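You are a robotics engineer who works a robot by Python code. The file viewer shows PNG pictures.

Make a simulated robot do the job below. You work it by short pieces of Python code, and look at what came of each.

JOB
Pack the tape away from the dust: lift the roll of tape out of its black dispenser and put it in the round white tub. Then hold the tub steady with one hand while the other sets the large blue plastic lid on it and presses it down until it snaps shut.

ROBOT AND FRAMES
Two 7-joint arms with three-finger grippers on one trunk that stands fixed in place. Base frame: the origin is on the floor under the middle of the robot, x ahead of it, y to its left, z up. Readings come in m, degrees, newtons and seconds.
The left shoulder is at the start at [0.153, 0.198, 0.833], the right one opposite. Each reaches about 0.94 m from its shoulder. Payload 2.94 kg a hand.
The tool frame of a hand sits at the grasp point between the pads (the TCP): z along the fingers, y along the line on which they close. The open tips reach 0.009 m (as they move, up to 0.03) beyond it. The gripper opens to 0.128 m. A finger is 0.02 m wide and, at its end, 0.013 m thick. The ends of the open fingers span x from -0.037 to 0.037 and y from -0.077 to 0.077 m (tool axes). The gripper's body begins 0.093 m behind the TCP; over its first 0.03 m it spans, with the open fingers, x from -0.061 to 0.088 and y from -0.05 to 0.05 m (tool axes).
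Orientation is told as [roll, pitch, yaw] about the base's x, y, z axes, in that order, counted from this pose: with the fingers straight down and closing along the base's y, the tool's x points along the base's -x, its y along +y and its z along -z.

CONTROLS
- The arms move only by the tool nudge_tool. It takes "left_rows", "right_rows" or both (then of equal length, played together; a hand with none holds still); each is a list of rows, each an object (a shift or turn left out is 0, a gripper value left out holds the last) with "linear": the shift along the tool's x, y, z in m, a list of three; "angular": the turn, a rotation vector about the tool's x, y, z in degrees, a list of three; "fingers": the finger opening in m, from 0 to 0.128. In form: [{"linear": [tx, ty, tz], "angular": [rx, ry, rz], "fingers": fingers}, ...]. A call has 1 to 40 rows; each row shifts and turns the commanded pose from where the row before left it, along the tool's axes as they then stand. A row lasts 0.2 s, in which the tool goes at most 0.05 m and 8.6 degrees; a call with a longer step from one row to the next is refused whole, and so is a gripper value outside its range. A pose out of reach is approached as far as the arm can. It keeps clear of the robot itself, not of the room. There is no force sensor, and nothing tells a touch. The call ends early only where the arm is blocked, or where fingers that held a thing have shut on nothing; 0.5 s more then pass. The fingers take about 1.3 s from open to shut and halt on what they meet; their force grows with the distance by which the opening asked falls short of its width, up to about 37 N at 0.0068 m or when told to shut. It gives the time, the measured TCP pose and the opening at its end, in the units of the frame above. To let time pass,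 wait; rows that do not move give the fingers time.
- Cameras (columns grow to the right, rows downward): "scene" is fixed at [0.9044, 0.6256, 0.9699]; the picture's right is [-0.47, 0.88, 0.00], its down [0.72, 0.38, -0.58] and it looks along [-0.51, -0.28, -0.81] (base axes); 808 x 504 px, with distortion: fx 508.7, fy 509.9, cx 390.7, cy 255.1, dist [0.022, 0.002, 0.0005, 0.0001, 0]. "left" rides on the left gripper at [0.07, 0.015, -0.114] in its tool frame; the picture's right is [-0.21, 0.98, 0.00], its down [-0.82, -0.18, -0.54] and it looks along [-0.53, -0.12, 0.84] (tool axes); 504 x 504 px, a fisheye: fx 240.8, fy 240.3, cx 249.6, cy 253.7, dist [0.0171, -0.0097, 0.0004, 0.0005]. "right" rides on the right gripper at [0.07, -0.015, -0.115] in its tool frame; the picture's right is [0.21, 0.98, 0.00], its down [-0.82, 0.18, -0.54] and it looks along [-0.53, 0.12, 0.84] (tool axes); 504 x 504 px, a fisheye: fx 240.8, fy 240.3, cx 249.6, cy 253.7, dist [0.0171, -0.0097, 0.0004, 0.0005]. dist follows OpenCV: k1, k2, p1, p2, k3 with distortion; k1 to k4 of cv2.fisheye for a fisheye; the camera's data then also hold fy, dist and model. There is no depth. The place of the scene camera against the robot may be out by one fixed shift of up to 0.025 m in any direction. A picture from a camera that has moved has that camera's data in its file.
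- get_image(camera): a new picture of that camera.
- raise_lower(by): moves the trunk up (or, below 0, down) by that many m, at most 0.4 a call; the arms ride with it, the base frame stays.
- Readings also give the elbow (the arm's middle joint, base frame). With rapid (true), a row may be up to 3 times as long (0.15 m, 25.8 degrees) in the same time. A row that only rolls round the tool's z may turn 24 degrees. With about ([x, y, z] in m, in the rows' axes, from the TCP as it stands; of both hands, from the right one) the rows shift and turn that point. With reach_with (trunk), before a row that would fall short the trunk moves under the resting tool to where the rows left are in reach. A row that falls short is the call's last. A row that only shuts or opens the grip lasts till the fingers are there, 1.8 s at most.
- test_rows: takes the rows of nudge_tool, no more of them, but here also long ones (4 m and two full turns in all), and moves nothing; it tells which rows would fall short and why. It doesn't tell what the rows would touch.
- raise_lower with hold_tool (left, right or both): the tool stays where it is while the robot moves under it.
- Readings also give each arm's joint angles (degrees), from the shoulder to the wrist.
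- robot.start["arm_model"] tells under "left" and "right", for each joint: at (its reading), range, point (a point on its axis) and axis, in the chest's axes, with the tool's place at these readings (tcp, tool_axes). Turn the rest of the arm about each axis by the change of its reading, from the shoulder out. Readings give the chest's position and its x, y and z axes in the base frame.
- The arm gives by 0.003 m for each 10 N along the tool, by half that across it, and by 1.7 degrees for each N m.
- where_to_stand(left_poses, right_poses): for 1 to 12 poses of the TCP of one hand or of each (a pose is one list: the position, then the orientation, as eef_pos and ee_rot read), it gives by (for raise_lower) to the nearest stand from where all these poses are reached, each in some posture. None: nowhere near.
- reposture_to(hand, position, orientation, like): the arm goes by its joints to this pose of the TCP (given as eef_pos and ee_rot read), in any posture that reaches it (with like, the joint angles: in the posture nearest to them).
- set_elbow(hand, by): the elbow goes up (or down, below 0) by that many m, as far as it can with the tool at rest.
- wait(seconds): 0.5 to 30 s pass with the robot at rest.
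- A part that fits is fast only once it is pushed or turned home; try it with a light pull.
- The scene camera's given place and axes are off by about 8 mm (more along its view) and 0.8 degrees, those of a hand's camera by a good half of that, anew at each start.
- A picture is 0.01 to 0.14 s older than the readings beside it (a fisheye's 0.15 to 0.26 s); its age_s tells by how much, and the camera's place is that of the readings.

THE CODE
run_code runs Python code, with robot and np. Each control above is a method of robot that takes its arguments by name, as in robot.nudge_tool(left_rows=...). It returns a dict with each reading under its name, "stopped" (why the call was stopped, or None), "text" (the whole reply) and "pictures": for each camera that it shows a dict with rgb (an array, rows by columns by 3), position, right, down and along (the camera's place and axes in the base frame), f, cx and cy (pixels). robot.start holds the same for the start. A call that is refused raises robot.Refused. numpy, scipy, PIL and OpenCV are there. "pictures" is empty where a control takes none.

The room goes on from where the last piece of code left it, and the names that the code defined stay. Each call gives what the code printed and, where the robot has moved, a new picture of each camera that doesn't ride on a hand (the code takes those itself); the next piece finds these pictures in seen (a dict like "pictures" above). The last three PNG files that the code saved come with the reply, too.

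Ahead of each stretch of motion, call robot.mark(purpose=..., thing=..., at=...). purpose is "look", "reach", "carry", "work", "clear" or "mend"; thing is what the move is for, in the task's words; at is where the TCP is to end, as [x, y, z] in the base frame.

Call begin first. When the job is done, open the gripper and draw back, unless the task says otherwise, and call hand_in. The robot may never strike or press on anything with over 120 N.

Request:
begin()

```text
The code runs in /workdir/runs/start0.
clock: 0.0
left_eef_pos: [0.3442, 0.5348, 0.5426]
left_ee_rot: [0.0, 0.0, 0.1]
left_opening: 0.1281
left_joint angles: [-21.9, 62.7, 61.9, 122.9, 82.6, -87.8, 4.6]
left_elbow: [0.0068, 0.5303, 0.7974]
right_eef_pos: [0.7034, 0.0164, 0.5421]
right_ee_rot: [0.0, 0.1, 0.0]
right_opening: 0.1279
right_joint angles: [111.2, 41.1, -52.7, 86.3, -110.7, 102.4, -116.3]
right_elbow: [0.5309, -0.2684, 0.7185]
trunk travel left (down, up): [-0.051, 0.496]
chest position: [0.1447, -0.0008, 0.8392]
chest axes: [[0.6797, -0.0001, -0.7335], [0.0002, 1.0, 0.0], [0.7335, -0.0002, 0.6797]]
at 0 s; pictures: scene
```

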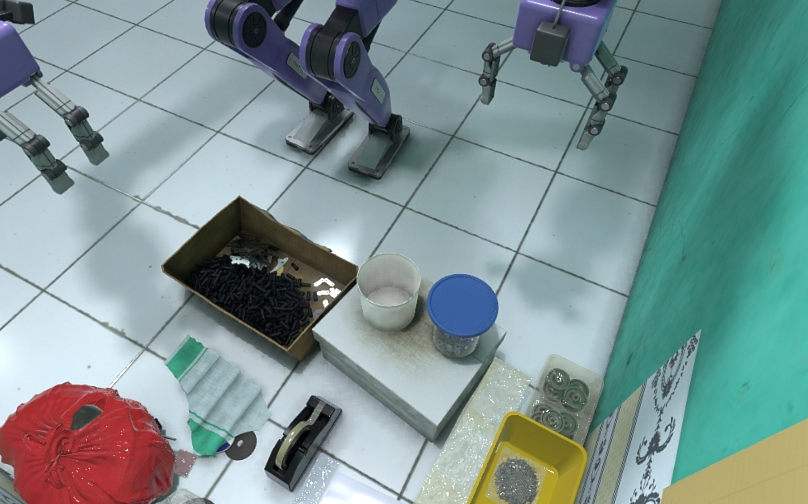

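```python
import numpy as np, cv2
from PIL import Image
print(robot.start.keys())
print(robot.start['text'])
print(robot.start['arm_model'])
P={}
for c in ['scene','left','right']:
    r=robot.get_image(camera=c)
    p=r['pictures'][c]; P[c]=p
    print(c,{k:v for k,v in p.items() if k!='rgb'})
    im=Image.fromarray(p['rgb']); im=im.resize((im.width*2,im.height*2),Image.LANCZOS); im.save(f'{c}0.png')
```

```text
dict_keys(['stopped', 'text', 'clock', 'left_eef_pos', 'left_ee_rot', 'left_opening', 'left_joint angles', 'left_elbow', 'right_eef_pos', 'right_ee_rot', 'right_opening', 'right_joint angles', 'right_elbow', 'trunk travel left (down, up)', 'chest position', 'chest axes', 'pictures', 'arm_model'])
clock: 0.0
left_eef_pos: [0.3442, 0.5348, 0.5426]
left_ee_rot: [0.0, 0.0, 0.1]
left_opening: 0.1281
left_joint angles: [-21.9, 62.7, 61.9, 122.9, 82.6, -87.8, 4.6]
left_elbow: [0.0068, 0.5303, 0.7974]
right_eef_pos: [0.7034, 0.0164, 0.5421]
right_ee_rot: [0.0, 0.1, 0.0]
right_opening: 0.1279
right_joint angles: [111.2, 41.1, -52.7, 86.3, -110.7, 102.4, -116.3]
right_elbow: [0.5309, -0.2684, 0.7185]
trunk travel left (down, up): [-0.051, 0.496]
chest position: [0.1447, -0.0008, 0.8392]
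chest axes: [[0.6797, -0.0001, -0.7335], [0.0002, 1.0, 0.0], [0.7335, -0.0002, 0.6797]]
{'left': {'at': [-21.86, 62.67, 61.92, 122.94, 82.55, -87.8, 4.61], 'range': [[-66.0, 170.0], [-23.0, 147.0], [-147.0, 147.0], [2.0, 144.0], [-164.0, 164.0], [-115.0, 115.0], [-172.0, 172.0]], 'point': [[0.02, 0.1256, 0.0], [0.012, 0.1981, 0.0015], [-0.0165, 0.2935, -0.0434], [-0.0621, 0.5308, -0.1302], [0.0183, 0.5531, -0.0555], [0.1794, 0.5347, 0.1055], [0.2198, 0.5347, 0.0681]], 'axis': [[0.0, -0.9553, -0.2955], [0.9281, 0.11, -0.3557], [0.2611, -0.8735, 0.4109], [0.6938, -0.1261, -0.709], [-0.7052, 0.0804, -0.7044], [-0.0547, -0.9968, -0.059], [-0.7335, 0.0, 0.6797]], 'slides': [False, False, False, False, False, False, False], 'tcp': [0.354, 0.5347, -0.0563], 'tool_axes': [[-0.6797, 0.0002, -0.7335], [0.0001, 1.0, 0.0001], [0.7335, 0.0, -0.6797]]}, 'right': {'at': [111.19, 41.1, -52.7, 86.27, -110.65, 102.4, -116.32], 'range': [[-66.0, 170.0], [-23.0, 147.0], [-147.0, 147.0], [2.0, 144.0], [-164.0, 164.0], [-115.0, 115.0], [-172.0, 172.0]], 'point': [[0.02, -0.1256, 0.0], [0.0401, -0.1899, 0.028], [0.1332, -0.2215, 0.0756], [0.3529, -0.2673, 0.2002], [0.3941, -0.184, 0.2627], [0.4253, 0.016, 0.3687], [0.4657, 0.016, 0.3313]], 'axis': [[0.0, -0.9553, 0.2955], [0.3615, -0.2755, -0.8907], [0.8524, -0.2895, 0.4355], [-0.5165, -0.3363, 0.7874], [0.1368, 0.8754, 0.4636], [-0.6088, 0.4435, -0.6578], [0.7339, -0.0001, -0.6793]], 'slides': [False, False, False, False, False, False, False], 'tcp': [0.6, 0.016, 0.207], 'tool_axes': [[-0.6793, 0.0002, -0.7339], [0.0002, 1.0, 0.0], [0.7339, -0.0001, -0.6793]]}}
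scene {'position': array([0.9044, 0.6256, 0.9699]), 'right': array([-0.4736,  0.8807,  0.    ]), 'down': array([ 0.7152,  0.3846, -0.5836]), 'along': array([-0.514 , -0.2764, -0.812 ]), 'f': 508.7, 'cx': 390.7, 'cy': 255.1, 'fy': 509.9, 'dist': array([0.022 , 0.002 , 0.0005, 0.0001, 0.    ]), 'model': 'radial', 'age_s': 0.119}
left {'position': array([0.2736, 0.5496, 0.6566]), 'right': array([ 2.158e-01,  9.764e-01, -5.000e-04]), 'down': array([ 0.8211, -0.1812,  0.5412]), 'along': array([ 0.5284, -0.1172, -0.8409]), 'f': 240.8, 'cx': 249.6, 'cy': 253.7, 'fy': 240.3, 'dist': array([ 0.0171, -0.0097,  0.0004,  0.0005]), 'model': 'fisheye', 'age_s': 0.181}
right {'position': array([0.6337, 0.0007, 0.656 ]), 'right': array([-2.130e-01,  9.771e-01,  4.000e-04]), 'down': array([0.821 , 0.1788, 0.5421]), 'along': array([ 0.5296,  0.1158, -0.8403]), 'f': 240.8, 'cx': 249.6, 'cy': 253.7, 'fy': 240.3, 'dist': array([ 0.0171, -0.0097,  0.0004,  0.0005]), 'model': 'fisheye', 'age_s': 0.173}
at 0 s; pictures: scene0.png, left0.png, right0.png
```

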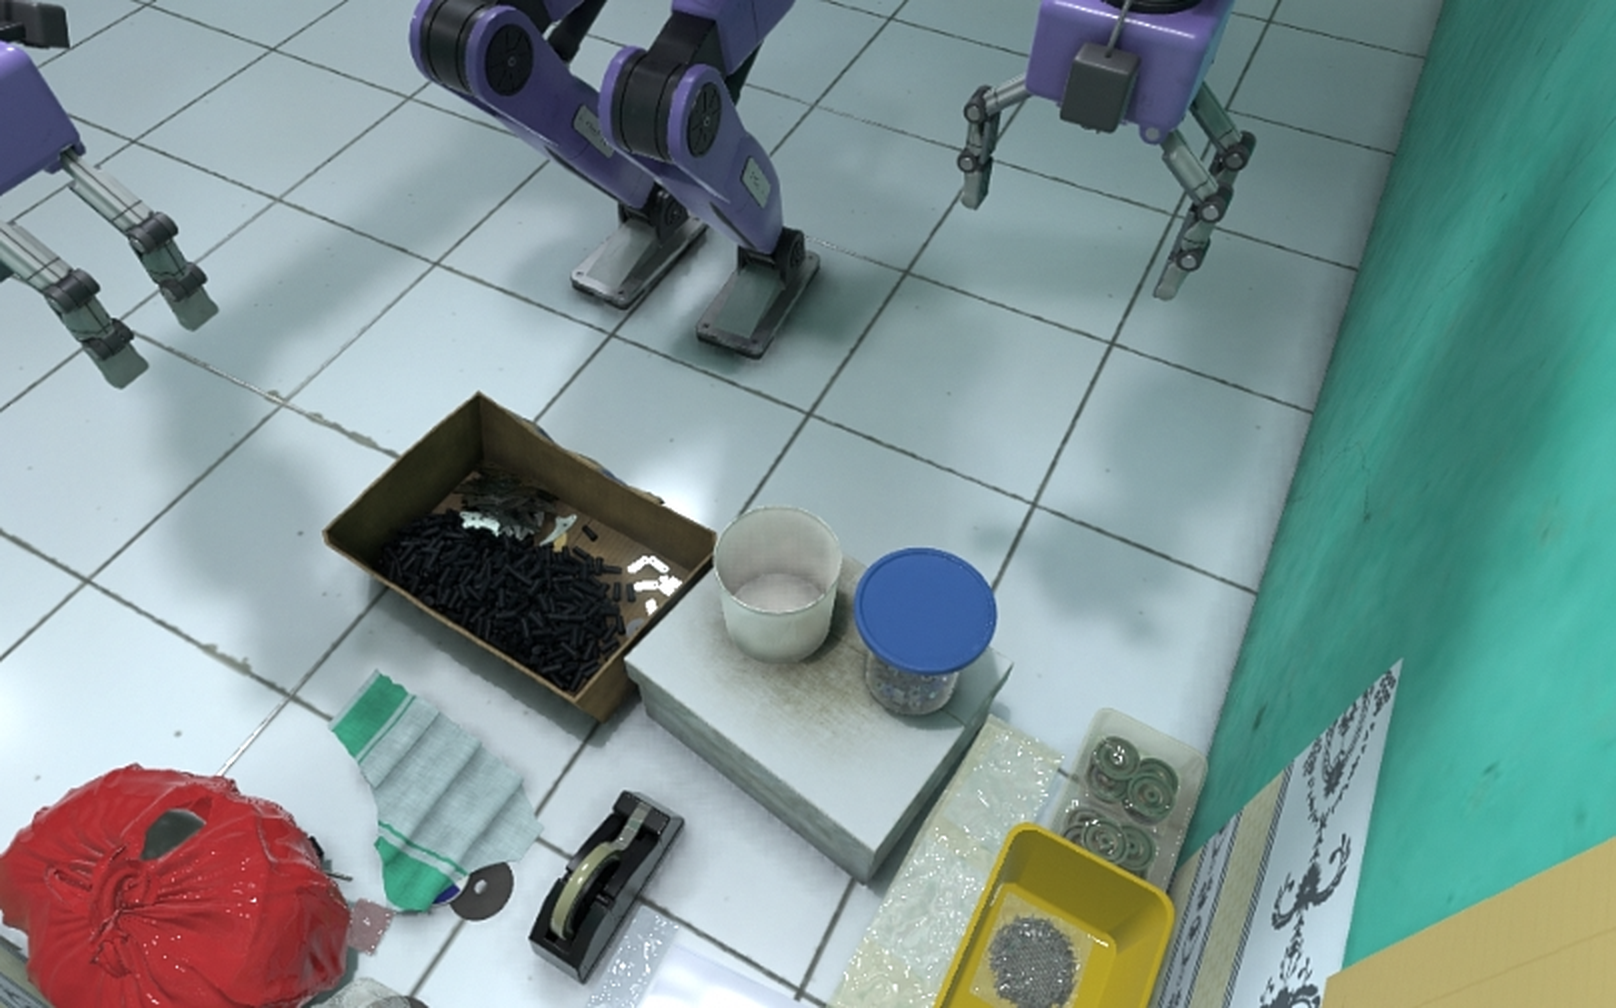

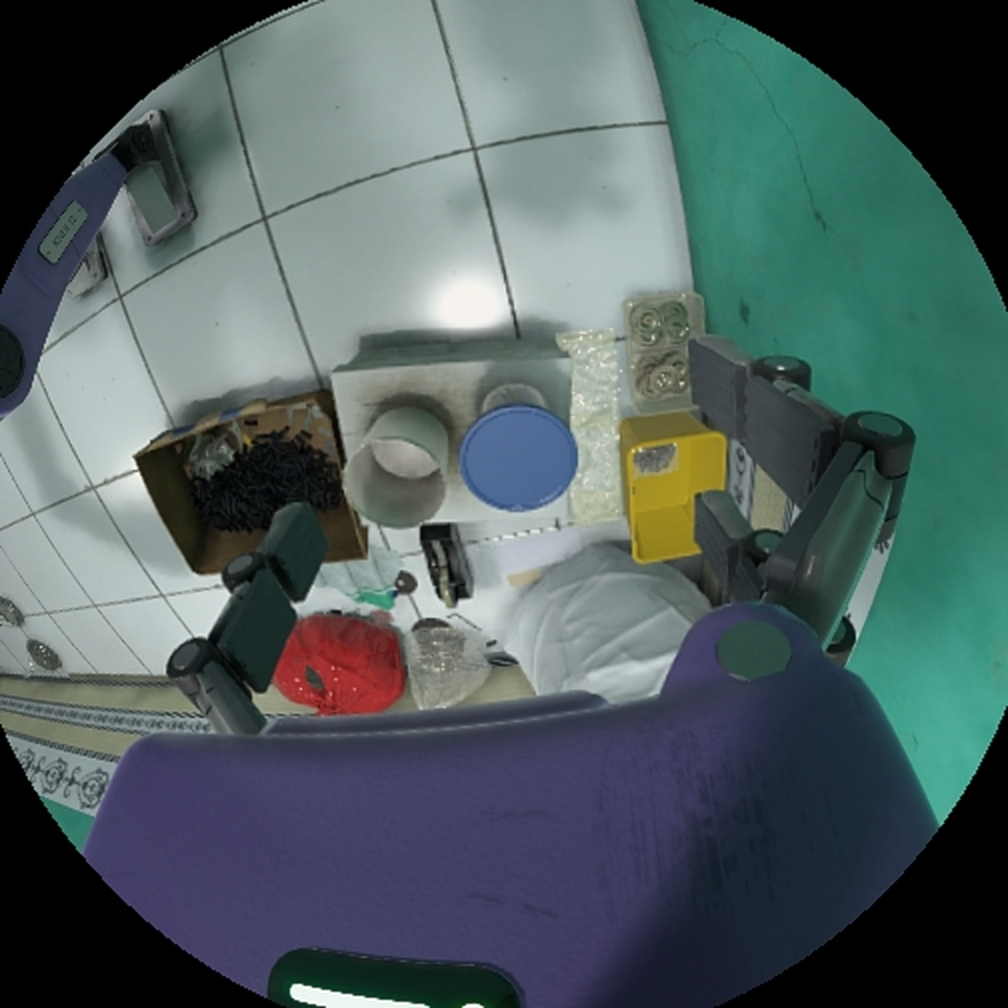

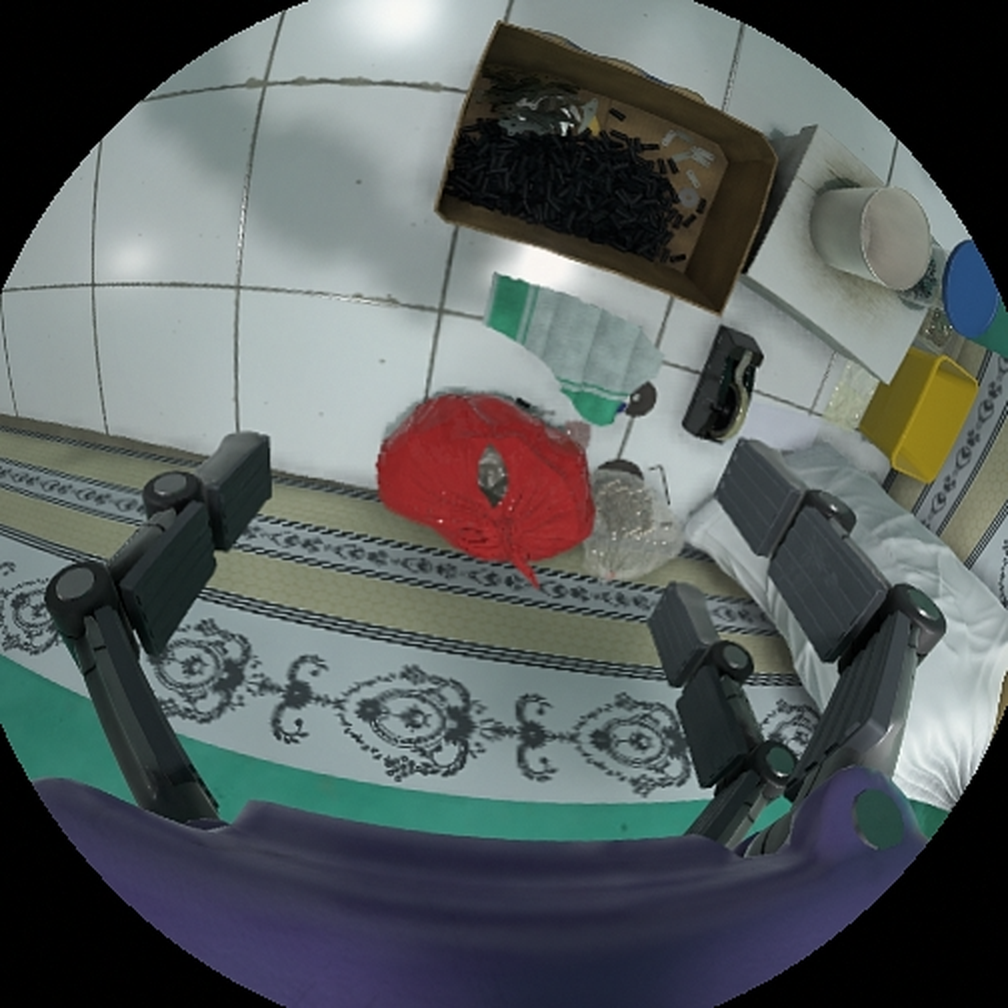

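```python
from scipy.spatial.transform import Rotation as Rot
from scipy.optimize import least_squares
def Kof(p): return np.array([[p['f'],0,p['cx']],[0,p.get('fy',p['f']),p['cy']],[0,0,1.]])
def Rof(p):
    M=np.stack([p['right'],p['down'],p['along']],1)
    u,s,vt=np.linalg.svd(M); return u@vt
def ray(p,uv):
    uv=np.array(uv,float).reshape(-1,1,2)
    if p['model']=='fisheye':
        n=cv2.fisheye.undistortPoints(uv,Kof(p),np.array(p['dist'],float).reshape(4,1))
    else:
        n=cv2.undistortPoints(uv,Kof(p),np.array(p['dist'],float))
    n=n.reshape(-1,2); d=np.c_[n,np.ones(len(n))]@Rof(p).T
    d/=np.linalg.norm(d,axis=1,keepdims=True)
    return d if len(d)>1 else d[0]
def proj(p,X):
    X=np.array(X,float).reshape(-1,3)
    c=(X-p['position'])@Rof(p)
    if p['model']=='fisheye':
        r=np.hypot(c[:,0],c[:,1]); th=np.arctan2(r,c[:,2]); k=p['dist']
        td=th*(1+k[0]*th**2+k[1]*th**4+k[2]*th**6+k[3]*th**8)
        s=td/np.maximum(r,1e-12)
        return np.c_[p['f']*c[:,0]*s+p['cx'],p['fy']*c[:,1]*s+p['cy']]
    uv,_=cv2.projectPoints(c.reshape(-1,1,3),np.zeros(3),np.zeros(3),Kof(p),np.array(p['dist'],float))
    return uv.reshape(-1,2)
def onz(p,uv,z):
    d=ray(p,uv); 
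    return p['position']+d*((z-p['position'][2])/d[...,2])[...,None]
def tri(obs):
    A=np.zeros((3,3));b=np.zeros(3)
    for p,uv in obs:
        d=ray(p,uv);M=np.eye(3)-np.outer(d,d);A+=M;b+=M@p['position']
    X=np.linalg.solve(A,b)
    return X,[np.round(proj(p,X)[0]-uv,1) for p,uv in obs]
def crop(p,box,s,name,pts=None,grid=10):
    x0,y0,x1,y1=box
    im=cv2.resize(np.ascontiguousarray(p['rgb'][y0:y1,x0:x1]),None,fx=s,fy=s,interpolation=cv2.INTER_CUBIC)
    if grid:
        for x in range((x0//grid+1)*grid,x1,grid):
            X=int((x-x0+.5)*s); cv2.line(im,(X,0),(X,8),(255,0,0),1)
            if x%(2*grid)==0: cv2.putText(im,str(x),(X-12,20),0,.4,(255,0,0),1)
        for y in range((y0//grid+1)*grid,y1,grid):
            Y=int((y-y0+.5)*s); cv2.line(im,(0,Y),(8,Y),(255,0,0),1)
            if y%(2*grid)==0: cv2.putText(im,str(y),(10,Y+4),0,.4,(255,0,0),1)
    if pts is not None:
        for u,v in pts:
            cv2.circle(im,(int(round((u-x0+.5)*s)),int(round((v-y0+.5)*s))),1,(255,0,255),-1)
    Image.fromarray(im).save(name); return im
crop(P['scene'],(300,230,520,450),5,'a.png')
crop(P['scene'],(250,380,370,504),8,'b.png')
crop(P['left'],(155,160,305,310),7,'c.png');
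```

```text
at 0 s; pictures: a.png, b.png, c.png
```

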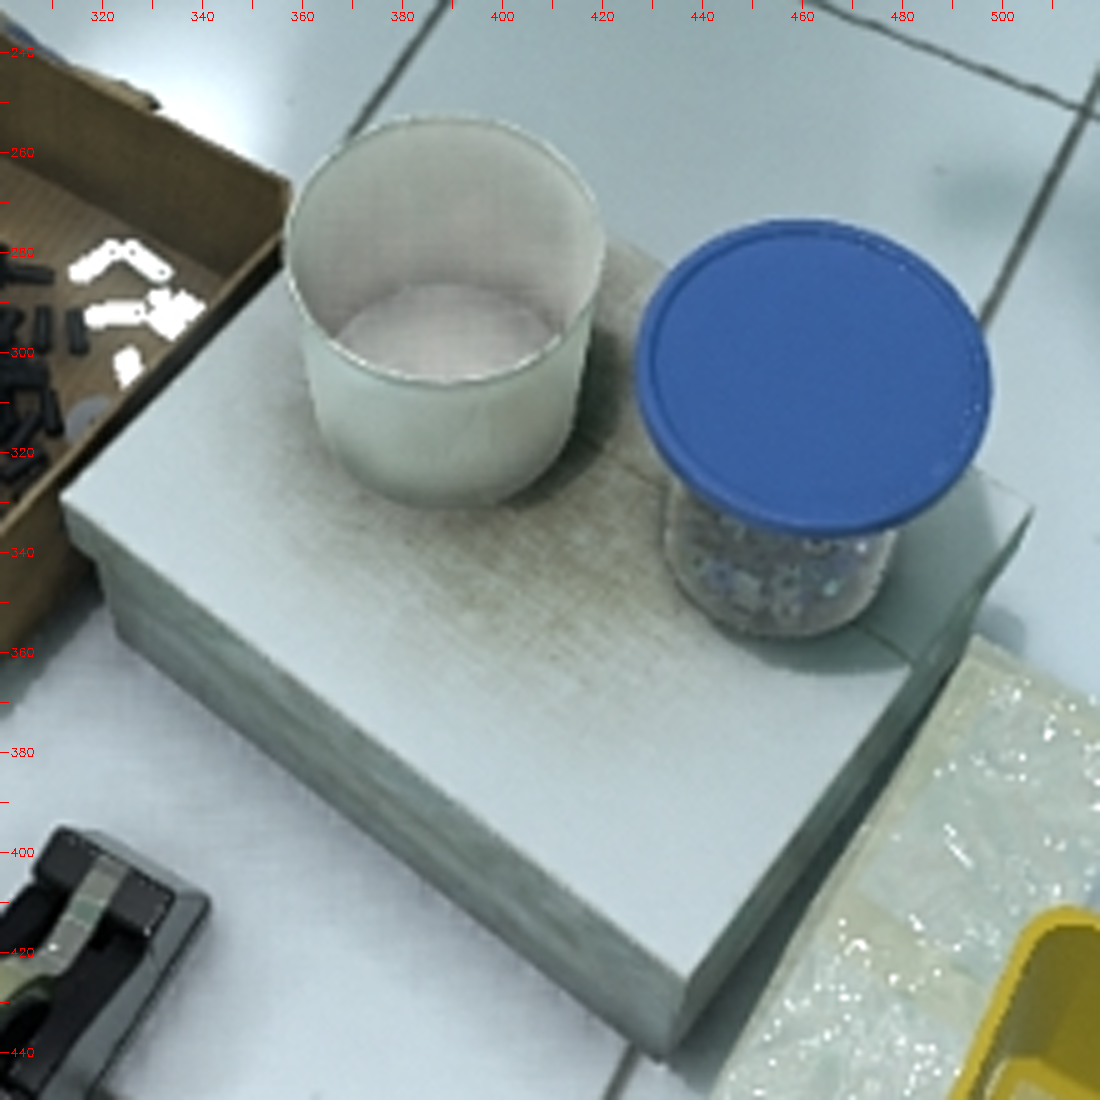

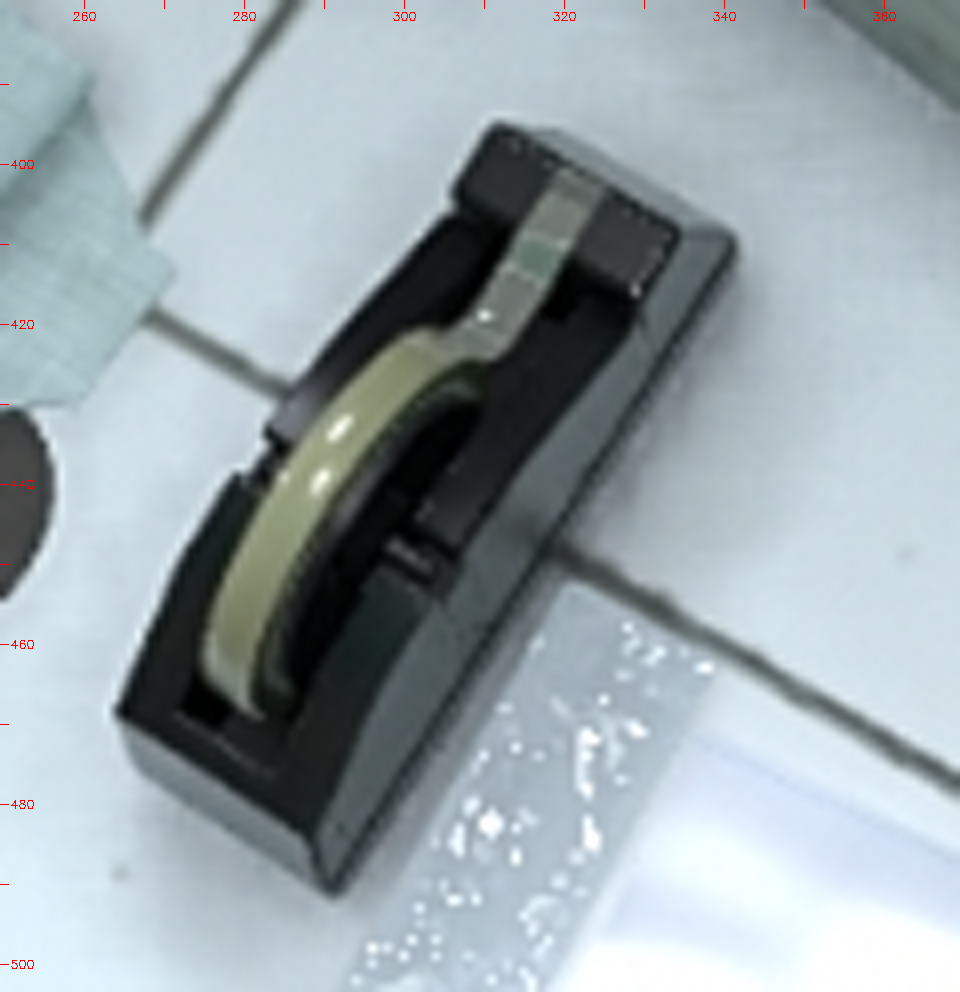

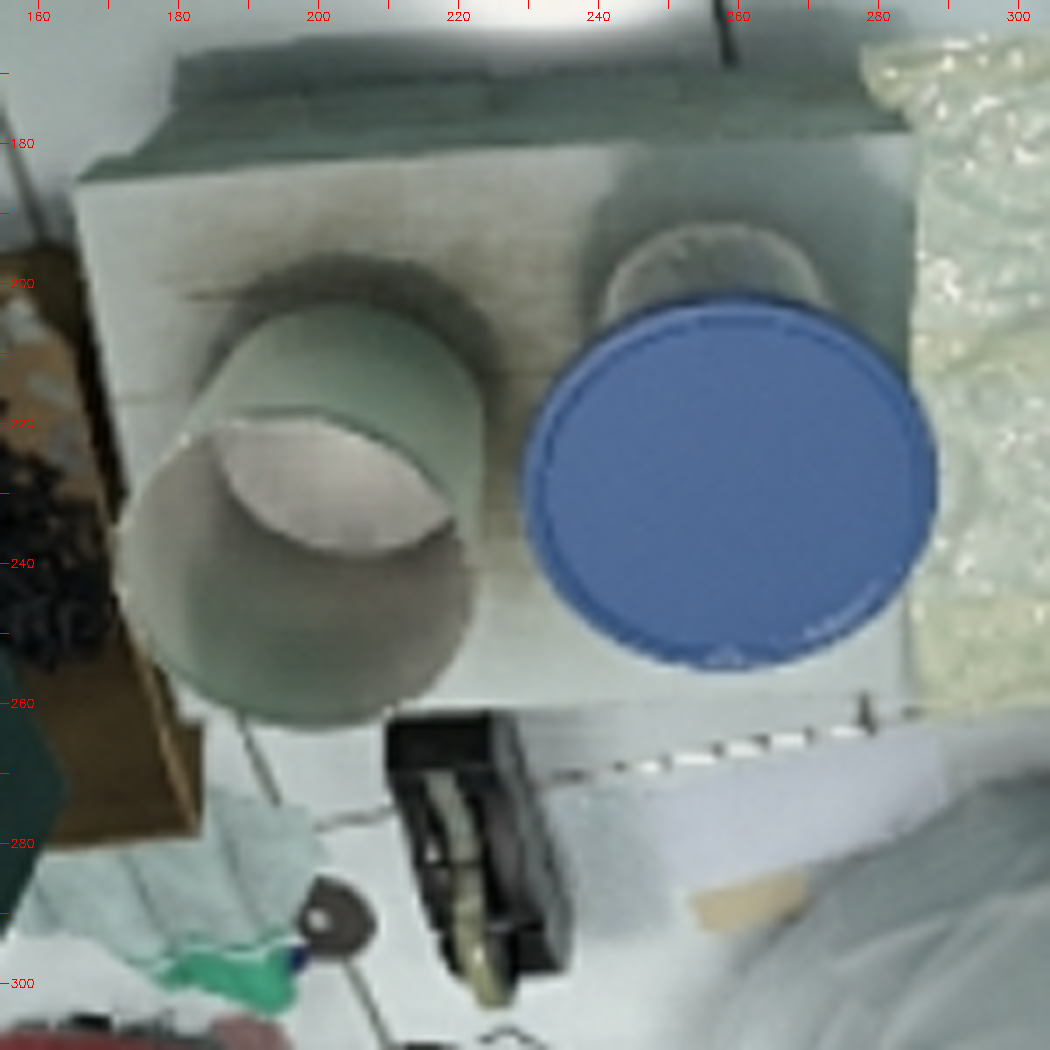

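```python
crop(P['right'],(364,50,504,200),7,'a.png')
crop(P['right'],(300,140,420,240),9,'b.png');
```

```text
at 0 s; pictures: a.png, b.png
```

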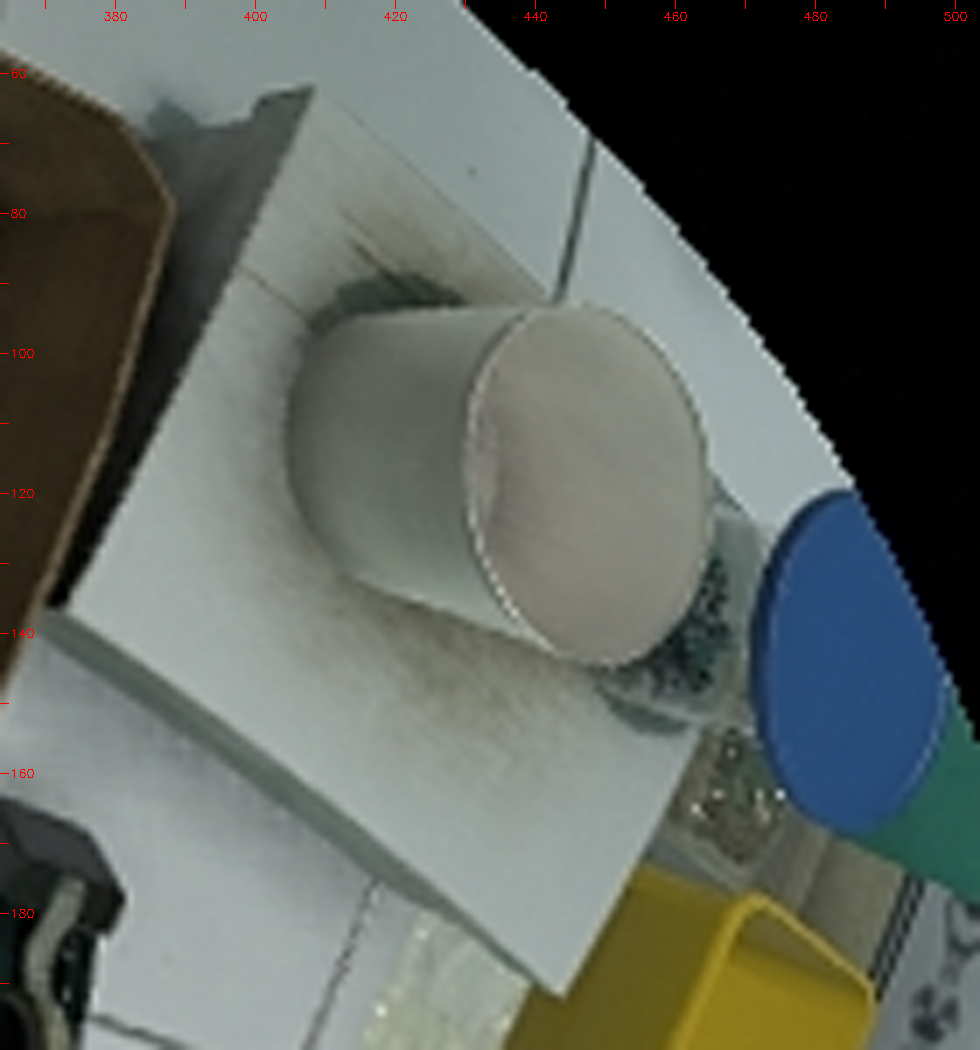

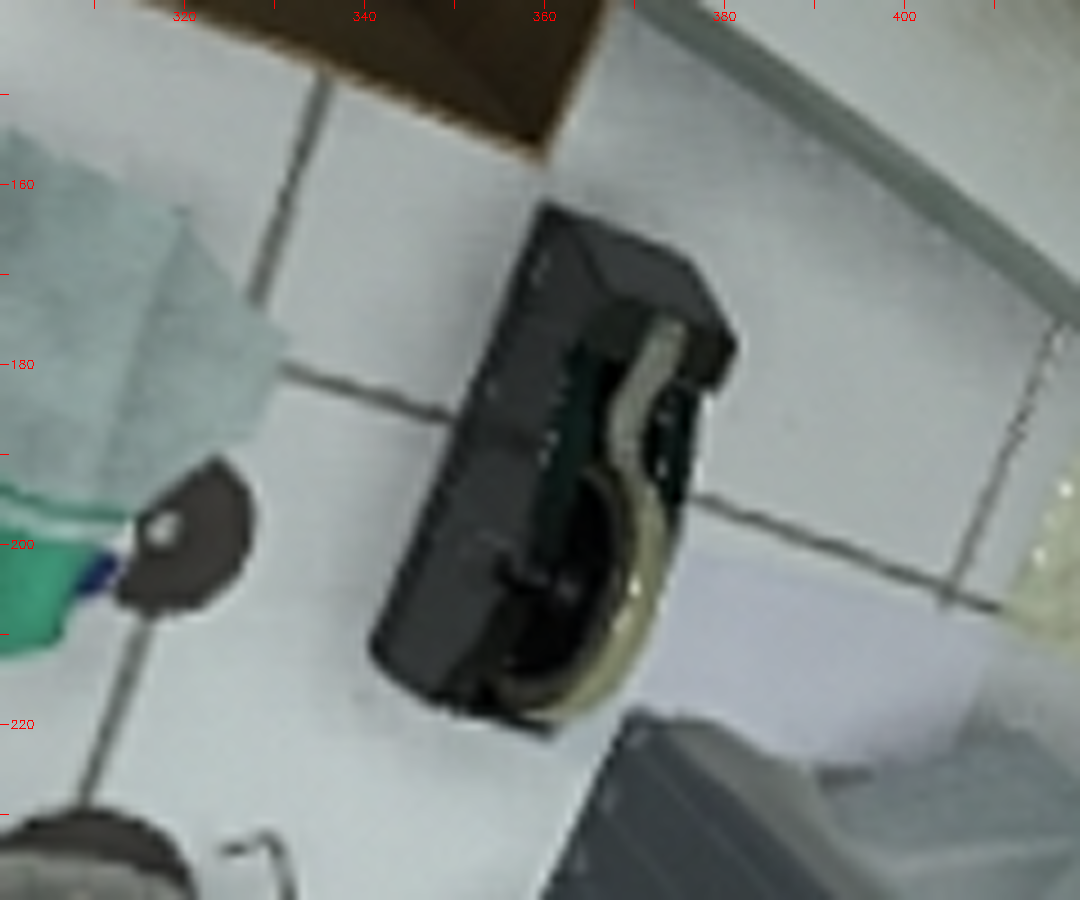

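```python
np.set_printoptions(precision=4,suppress=True)
S,L,Rr=P['scene'],P['left'],P['right']
h=lambda u,v:((u+.5)/2-.5,(v+.5)/2-.5)
for uv in [(808,413),(1034,503),(904,271),(1114,343),(612,334),(437,264),(276,399),(88,580),(290,694),(798,997),(481,886)]: print('S',uv,onz(S,h(*uv),0))
for uv in [(265,219),(474,148),(120,297),(93,488),(400,581)]: print('L',uv,onz(L,h(*uv),0))
for uv in [(265,83),(241,288),(443,312),(93,285),(809,412),(635,396)]: print('R',uv,onz(Rr,h(*uv),0))
print(tri([(L,(165.2,185.2)),(Rr,(408.3,61.8))]))
print(tri([(L,(285,178.3)),(S,(505.8,331))]))
print(tri([(Rr,(373,136.3)),(S,(311.8,328.6))]))
print(tri([(Rr,(443.7,191.7)),(S,(436.5,425.5)),(L,(282.5,258.5))]))
```

```text
S (808, 413) [0.1416 0.2528 0.    ]
S (1034, 503) [0.1399 0.5519 0.    ]
S (904, 271) [-0.1569  0.2504  0.    ]
S (1114, 343) [-0.1592  0.5541  0.    ]
S (612, 334) [ 0.1421 -0.0427 -0.    ]
S (437, 264) [ 0.1438 -0.3376  0.    ]
S (276, 399) [ 0.4407 -0.3514 -0.    ]
S (88, 580) [ 0.7376 -0.3374  0.    ]
S (290, 694) [ 0.7364 -0.0424  0.    ]
S (798, 997) [0.7419 0.5541 0.    ]
S (481, 886) [0.7976 0.2523 0.    ]
L (265, 219) [0.1579 0.2465 0.    ]
L (474, 148) [0.1548 0.5426 0.    ]
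L (120, 297) [ 0.1583 -0.0526  0.    ]
L (93, 488) [ 0.4574 -0.3514  0.    ]
L (400, 581) [0.8032 0.2443 0.    ]
R (265, 83) [ 0.4543 -0.3581  0.    ]
R (241, 288) [ 0.7588 -0.3513  0.    ]
R (443, 312) [ 0.7564 -0.0503  0.    ]
R (93, 285) [ 0.7608 -0.6596  0.    ]
R (809, 412) [0.7534 0.5509 0.    ]
R (635, 396) [0.8142 0.243  0.    ]
(array([0.3767, 0.321 , 0.1222]), [array([-0.6, -0.5]), array([0.2, 0.7])])
(array([0.4246, 0.6017, 0.1309]), [array([ 2.1, -0.6]), array([-2.7, -0.8])])
(array([0.5904, 0.2857, 0.121 ]), [array([ 1.5, -1.7]), array([-2.3,  2.2])])
(array([0.6415, 0.5631, 0.1283]), [array([ 0.4, -1.5]), array([-3.4,  0.4]), array([2. , 0.3])])
at 0 s; pictures: none, as the robot has not moved
```

```python
from scipy.ndimage import map_coordinates, gaussian_filter
def corr(p,c):
    q=dict(p); R=Rof(p)
    q['position']=p['position']+R@c[:3]
    R2=R@Rot.from_rotvec(c[3:6]).as_matrix()
    q['right'],q['down'],q['along']=R2.T
    return q
def gridpt(g,ax,i,t):
    # g: x0,y0,yaw,pitch ; line ax=0: const x
    a=np.c_[np.full_like(t,i*g[3]),t] if ax==0 else np.c_[t,np.full_like(t,i*g[3])]
    c,s=np.cos(g[2]),np.sin(g[2])
    a=a@np.array([[c,s],[-s,c]])+g[:2]
    return np.c_[a,np.zeros(len(a))]
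def detect(p,g,win=7):
    G=p['rgb'].astype(float); gray=gaussian_filter(G.mean(2),0.6); H,W=gray.shape
    out=[]
    for ax,rng,trng in [(0,range(-4,3),(-1.5,0.5)),(1,range(-5,2),(-1.3,0.65))]:
        for i in rng:
            t=np.arange(trng[0],trng[1],0.015)
            X=gridpt(g,ax,i,t); X2=gridpt(g,ax,i,t+0.002)
            vis=((X-p['position'])@p['along'])/np.linalg.norm(X-p['position'],axis=1)>0.4
            uv=proj(p,X); uv2=proj(p,X2)
            for k in np.where(vis)[0]:
                u=uv[k]; 
                if not(12<u[0]<W-12 and 12<u[1]<H-12): continue
                d=uv2[k]-u; d/=np.linalg.norm(d); n=np.array([-d[1],d[0]])
                s=np.arange(-win-4,win+4.01,0.25)
                pr=np.mean([map_coordinates(gray,[(u[1]+s*n[1]+j*d[1]),(u[0]+s*n[0]+j*d[0])],order=1) for j in(-1.5,0,1.5)],0)
                j=16+np.argmin(pr[16:-16]); l,r=pr[j-14],pr[j+14]
                if min(l,r)<85 or abs(l-r)>10 or min(l,r)-pr[j]<14: continue
                w=np.clip((l+r)/2-pr[j-10:j+11]-0.3*((l+r)/2-pr[j]),0,None); ss=(w*s[j-10:j+11]).sum()/w.sum()
                pt=u+ss*n
                col=G[int(pt[1]+4*n[1]),int(pt[0]+4*n[0])]
                if col[2]<col[1]-14 or col[0]<col[1]*0.72: continue
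                out.append((ax,i,pt[0],pt[1]))
    return np.array(out)
def lineres(p,g,D):
    X=onz(p,D[:,2:4],0)
    c,s=np.cos(g[2]),np.sin(g[2])
    a=(X[:,:2]-g[:2])@np.array([[c,-s],[s,c]])
    e=np.where(D[:,0]==0,a[:,0],a[:,1])-D[:,1]*g[3]
    # to px
    nrm=np.where(D[:,[0]]==0,[[c,s,0]],[[-s,c,0]]); tn=np.where(D[:,[0]]==0,[[-s,c,0]],[[c,s,0]])
    u0=proj(p,X);du=(proj(p,X+nrm*1e-3)-u0)/1e-3; dt=proj(p,X+tn*1e-3)-u0; dt/=np.linalg.norm(dt,axis=1,keepdims=True)
    return e*np.abs(du[:,0]*dt[:,1]-du[:,1]*dt[:,0])
g0=np.array([0.456,0.246,0,0.30])
cs0=np.r_[Rof(S).T@np.array([0.014,-0.008,0]),0,0,0]
DS=detect(corr(S,cs0),g0);DL=detect(L,g0);DR=detect(Rr,g0)
print(len(DS),len(DL),len(DR))
views=[('scene',S,DS),('left',L,DL),('right',Rr,DR)]
ties=[[(1,(165.2,185.2)),(2,(408.3,61.8))],[(1,(285,178.3)),(0,(505.8,331))],[(2,(373,136.3)),(0,(311.8,328.6))],[(2,(443.7,191.7)),(0,(436.5,425.5)),(1,(282.5,258.5))]]
def unpack(x): return x[:4],{'scene':x[4:10],'left':x[10:16],'right':x[16:22]}
def resid(x,rob=True):
    g,C=unpack(x); r=[]
    cams=[corr(p,C[n]) for n,p,D in views]
    for q,(n,p,D) in zip(cams,views):
        if len(D)<2: continue
        e=lineres(q,g,D)
        if rob: e=np.sign(e)*np.sqrt(2*0.3**2*np.log1p(e**2/(2*0.3**2)))
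        r.append(e/0.6)
    for t in ties:
        X,_=tri([(cams[i],uv) for i,uv in t])
        for i,uv in t: r.append((proj(cams[i],X)[0]-uv)/0.7)
    r.append(C['scene']/np.r_[[0.018]*3,[np.radians(0.6)]*3])
    for n in('left','right'): r.append(C[n]/np.r_[[0.003]*3,[np.radians(0.35)]*3])
    return np.concatenate(r)
x0=np.r_[g0,cs0,np.zeros(12)]
sol=least_squares(resid,x0,x_scale=0.01); g,C=unpack(sol.x)
print(g)
for n,p,D in views:
    q=corr(p,C[n]); e=lineres(q,g,D); print(n,q['position']-p['position'],np.degrees(C[n][3:]),np.median(np.abs(e)),np.mean(np.abs(e)>1))
    crop(p,(0,0,p['rgb'].shape[1],504),2,n+'_d.png',pts=D[np.abs(e)<1,2:4],grid=0)
```

```text
564 278 192
[0.4524 0.2463 0.0027 0.299 ]
scene [ 0.0126 -0.0059  0.0056] [-0.0705 -0.101   0.0188] 0.057244610274726056 0.02304964539007092
left [-0.0022 -0.0018  0.0087] [-0.0257  0.2649  0.3027] 0.06894545389505984 0.07194244604316546
right [ 0.0018  0.0019 -0.0089] [ 0.2593 -0.1088  0.2573] 0.08635525847690742 0.026041666666666668
at 0 s; pictures: scene_d.png, left_d.png, right_d.png
```

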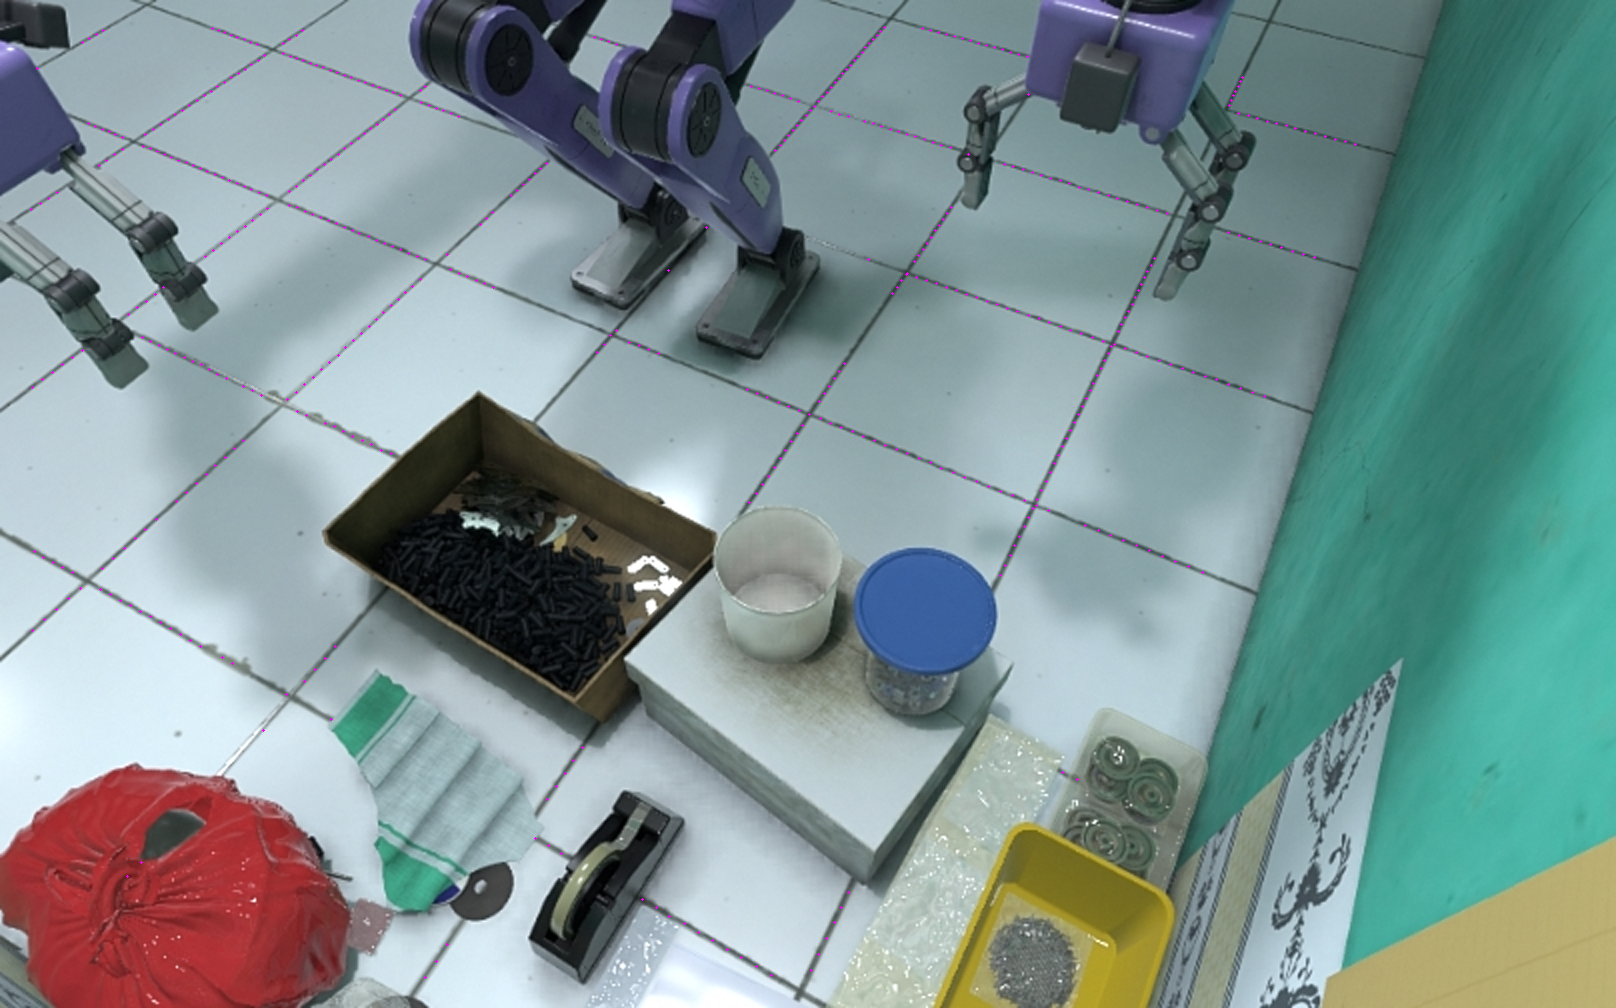

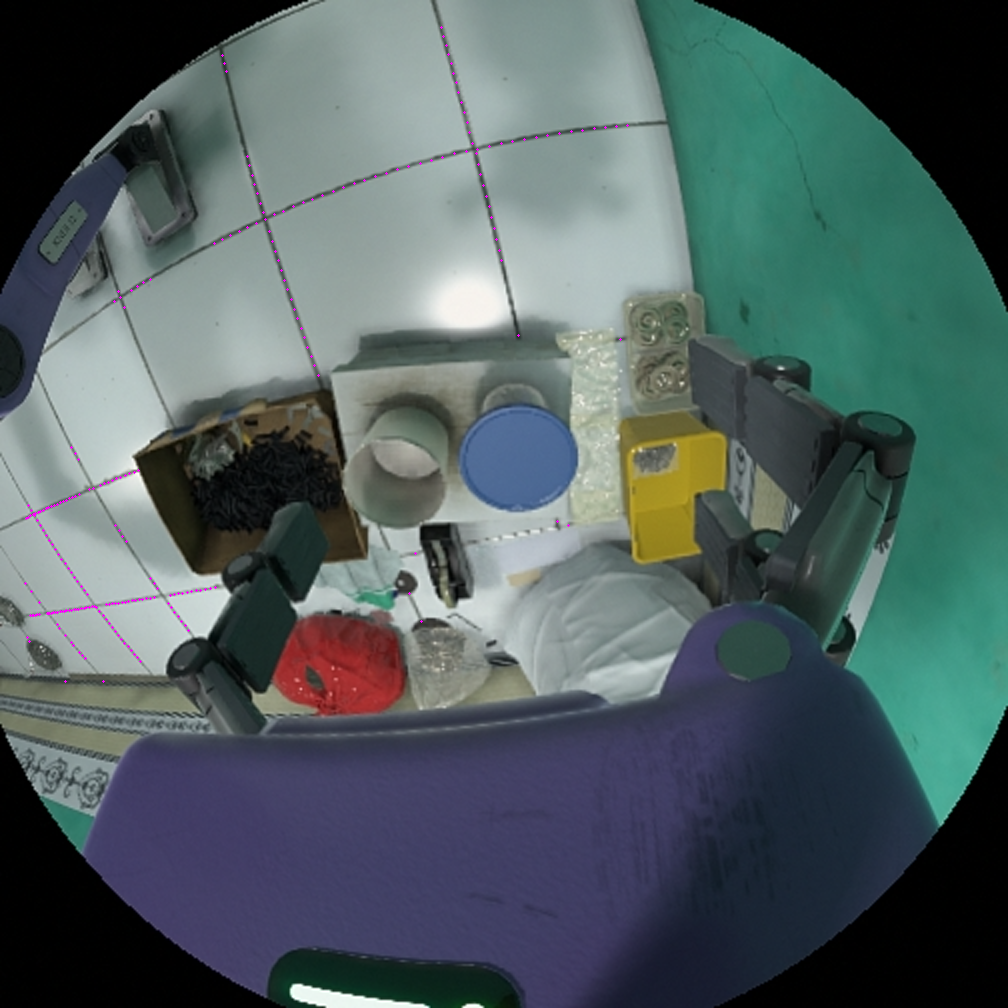

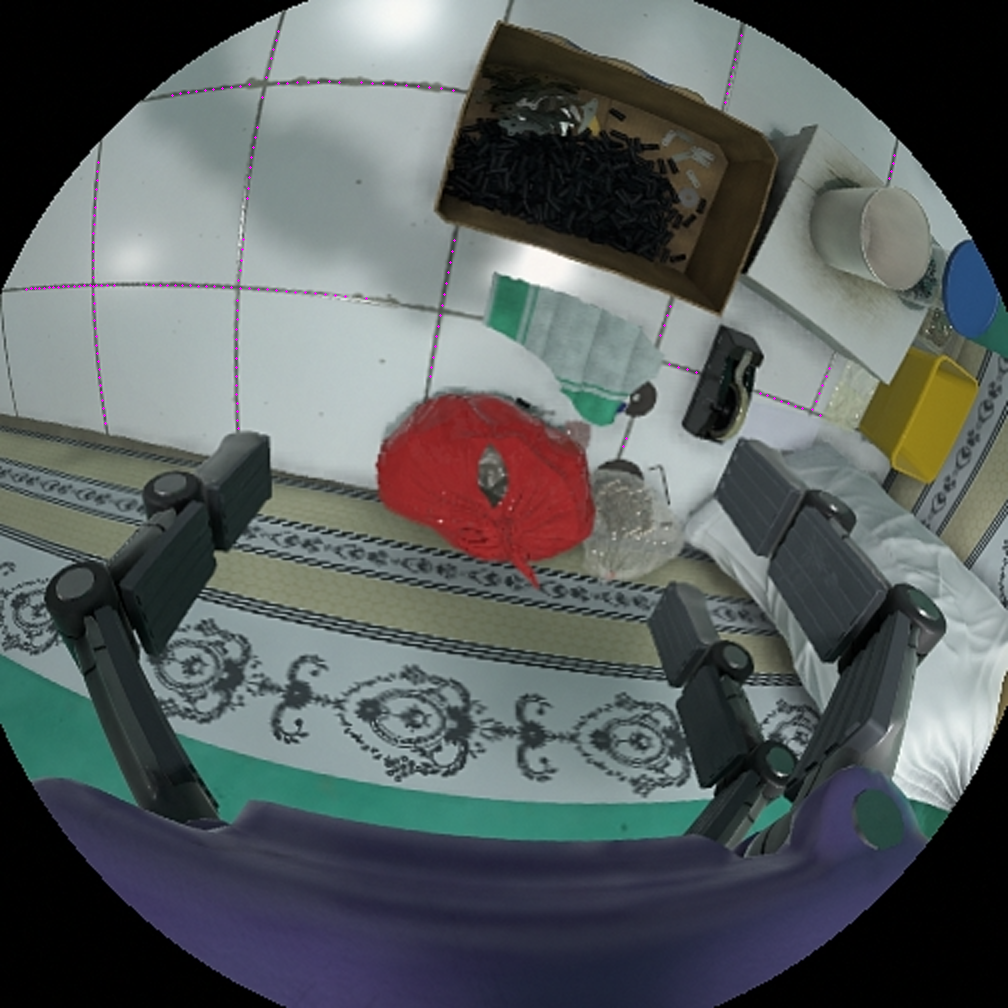

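```python
def resid2(x): return np.r_[resid(x),(x[3]-0.3)/0.0003,x[2]/0.002]
sol=least_squares(resid2,sol.x,x_scale=0.01); g,C=unpack(sol.x); print(g)
for n,p,D in views:
    q=corr(p,C[n]); print(n,q['position']-p['position'],np.degrees(C[n][3:]))
Sc,Lc,Rc=[corr(p,C[n]) for n,p,D in views]; cams=[Sc,Lc,Rc]
for t in ties: print(tri([(cams[i],uv) for i,uv in t]))
def cp(pts,x0,y0,s): return np.array(pts,float)/s+[x0-.5,y0-.5]
def circ(c,r,n=None,N=360):
    t=np.linspace(0,2*np.pi,N)
    if n is None: a,b=np.array([1,0,0.]),np.array([0,1,0.])
    else:
        n=np.array(n,float)/np.linalg.norm(n); a=np.cross(n,[0.3,0.1,1.] if abs(n[2])<.8 else [1,0,0]);a/=np.linalg.norm(a);b=np.cross(n,a)
    return np.array(c)+r*(np.outer(np.cos(t),a)+np.outer(np.sin(t),b))
def cdist(p,X,pts):
    uv=proj(p,X); a=uv[:-1];d=uv[1:]-a
    w=pts[:,None]-a[None]; t=np.clip((w*d).sum(2)/((d*d).sum(1)+1e-12),0,1); e=w-t[...,None]*d
    n=np.linalg.norm(e,axis=2); j=n.argmin(1); i=np.arange(len(pts))
    return n[i,j]*np.sign(d[j,0]*e[i,j,1]-d[j,1]*e[i,j,0])
def fitc(obs,x0,z=None):
    f=lambda x: np.concatenate([cdist(p,circ([x[0],x[1],x[2] if z is None else z],x[3]),pts) for p,pts in obs])
    s=least_squares(f,x0,x_scale=0.001); return s.x,np.sqrt(np.mean(s.fun**2))
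rimS=cp([(285,243),(296,190),(340,141),(400,117),(450,113),(520,128),(575,172),(603,240),(592,300),(550,352),(490,381),(440,386),(370,367),(310,315)],300,230,5)
rimL=cp([(116,565),(128,505),(170,450),(230,413),(290,405),(360,420),(430,468),(470,540),(474,600),(440,675),(380,718),(300,732),(220,712),(150,657)],155,160,7)
rimR=cp([(465,450),(475,375),(510,320),(565,302),(625,325),(680,390),(708,470),(714,545),(690,620),(640,662),(590,667),(530,635),(480,555)],364,50,7)
print('rim',fitc([(Sc,rimS),(Lc,rimL),(Rc,rimR)],[.47,.38,.22,.055]))
lidS=cp([(636,360),(655,293),(720,237),(805,218),(890,237),(960,295),(992,380),(970,460),(910,515),(830,537),(745,522),(670,460)],300,230,5)
lidL=cp([(521,485),(545,395),(620,325),(730,295),(840,322),(915,395),(939,485),(915,570),(840,643),(730,672),(630,650),(550,580)],155,160,7)
lidR=cp([(851,490),(800,510),(765,570),(750,650),(762,740),(800,808),(850,833),(905,805),(940,735)],364,50,7)
print('lid',fitc([(Sc,lidS),(Lc,lidL),(Rc,lidR)],[.48,.53,.22,.06]))
bS=cp([(330,445),(365,485),(420,506),(470,506),(525,480),(562,435)],300,230,5)
bL=cp([(240,352),(290,315),(350,302),(410,316),(460,355),(483,410)],155,160,7)
bR=cp([(310,345),(290,400),(287,460),(305,525),(340,573)],364,50,7)
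print('base',fitc([(Sc,bS),(Lc,bL),(Rc,bR)],[.47,.38,.12,.05]))
jS=cp([(667,555),(700,607),(770,636),(840,623),(880,580)],300,230,5)
jL=cp([(607,300),(640,248),(715,222),(785,243),(822,285)],155,160,7)
print('jar base',fitc([(Sc,jS),(Lc,jL)],[.47,.53,.12,.04],z=.127))
s_=lambda u,v:cp([(u,v)],250,380,8)[0]; r_=lambda u,v:cp([(u,v)],300,140,9)[0]; l_=lambda u,v:cp([(u,v)],155,160,7)[0]
print('tape end',tri([(Sc,s_(585,178)),(Rc,r_(670,322)),(Lc,l_(438,772))]))
print('top corner -y',tri([(Sc,s_(497,124)),(Lc,l_(388,770))]))
print('top corner +y',tri([(Sc,s_(682,230)),(Rc,r_(738,345)),(Lc,l_(495,765))]))
print('back top +y',tri([(Sc,s_(312,838)),(Rc,r_(550,740))]))
print('notch -y',tri([(Sc,s_(255,455)),(Rc,r_(505,570))]))
for uv in [(740,238),(335,897)]: print(onz(Sc,s_(*uv),0.003))
for uv in [(543,203),(368,652),(690,258)]: print(onz(Rc,r_(*uv),0.003))
```

```text
[0.4523 0.2461 0.0007 0.2999]
scene [ 0.0147 -0.0059  0.0086] [-0.0703 -0.0335  0.113 ]
left [-0.0022 -0.0006  0.0105] [-0.032   0.1986  0.3949]
right [ 0.0018  0.0008 -0.007 ] [ 0.262  -0.1813  0.3491]
(array([0.3785, 0.3199, 0.1203]), [array([0.1, 0.1]), array([-0. , -0.1])])
(array([0.4302, 0.6005, 0.1214]), [array([-0.1,  0. ]), array([0.2, 0. ])])
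(array([0.5981, 0.2787, 0.1241]), [array([-0.1,  0.1]), array([ 0.1, -0.1])])
(array([0.6496, 0.5604, 0.1239]), [array([-0.3, -0. ]), array([ 0.1, -0.5]), array([0.3, 0.1])])
rim (array([0.4931, 0.3859, 0.2311, 0.0565]), np.float64(0.6574669841293906))
lid (array([0.4874, 0.5212, 0.2442, 0.0598]), np.float64(0.5142667090307674))
base (array([0.4928, 0.3855, 0.1253, 0.0491]), np.float64(0.5793565036300006))
jar base (array([0.4877, 0.521 , 0.1193, 0.0415]), np.float64(0.3283690192654878))
tape end (array([0.6905, 0.3533, 0.06  ]), [array([-0.1,  0.2]), array([ 0. , -0.3]), array([0. , 0.1])])
top corner -y (array([0.6878, 0.328 , 0.0546]), [array([0.6, 0.4]), array([-0.4,  0.1])])
top corner +y (array([0.6906, 0.3795, 0.0608]), [array([-0.1,  0.2]), array([0.2, 0.1]), array([-0.2, -0.1])])
back top +y (array([0.8342, 0.3759, 0.0496]), [array([-0.2,  0.1]), array([ 0.1, -0.1])])
notch -y (array([0.7785, 0.3253, 0.0691]), [array([-0.3,  0.2]), array([ 0.1, -0.1])])
[0.6707 0.3778 0.003 ]
[0.8372 0.3752 0.003 ]
[0.674  0.3284 0.003 ]
[0.8362 0.3244 0.003 ]
[0.6741 0.3864 0.003 ]
at 0 s; pictures: none, as the robot has not moved
```

```python
def gam(p,gm=0.55):
    q=dict(p); q['rgb']=(255*(p['rgb']/255.)**gm).astype(np.uint8); return q
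eSm=cp([(200,655),(215,590),(250,510),(300,432),(350,375),(400,335)],250,380,8)
eSp=cp([(255,700),(252,660),(265,610),(300,535),(350,460),(400,400),(440,370),(475,360)],250,380,8)
eRp=cp([(665,520),(665,580),(645,640),(610,690),(560,720)],300,140,9)
eRm=cp([(610,465),(635,520),(635,570),(618,625),(580,680),(540,705)],300,140,9)
def f(x):
    n=np.array([np.sin(x[5]),np.cos(x[5]),0]); m=circ(x[:3]-n*x[4]/2,x[3],n); pl=circ(x[:3]+n*x[4]/2,x[3],n)
    return np.r_[cdist(Sc,m,eSm),cdist(Sc,pl,eSp),cdist(Rc,pl,eRp),cdist(Rc,m,eRm)]
s=least_squares(f,[.78,.352,.06,.047,.014,0.01],x_scale=.001); print(s.x,np.abs(s.fun).mean()); x=s.x
n=np.array([np.sin(x[5]),np.cos(x[5]),0]); X=np.r_[circ(x[:3]-n*x[4]/2,x[3],n,90),circ(x[:3]+n*x[4]/2,x[3],n,90),x[:3]+np.outer(np.linspace(-.025,.025,11),n)]
crop(gam(S),(250,380,370,504),8,'a.png',proj(Sc,X))
crop(gam(Rr),(300,140,420,240),9,'b.png',proj(Rc,X))
crop(gam(L),(190,250,260,320),12,'c.png',proj(Lc,X));
```

```text
[0.7785 0.3502 0.0686 0.0401 0.0123 0.0637] 0.14631927025063104
at 0 s; pictures: a.png, b.png, c.png
```

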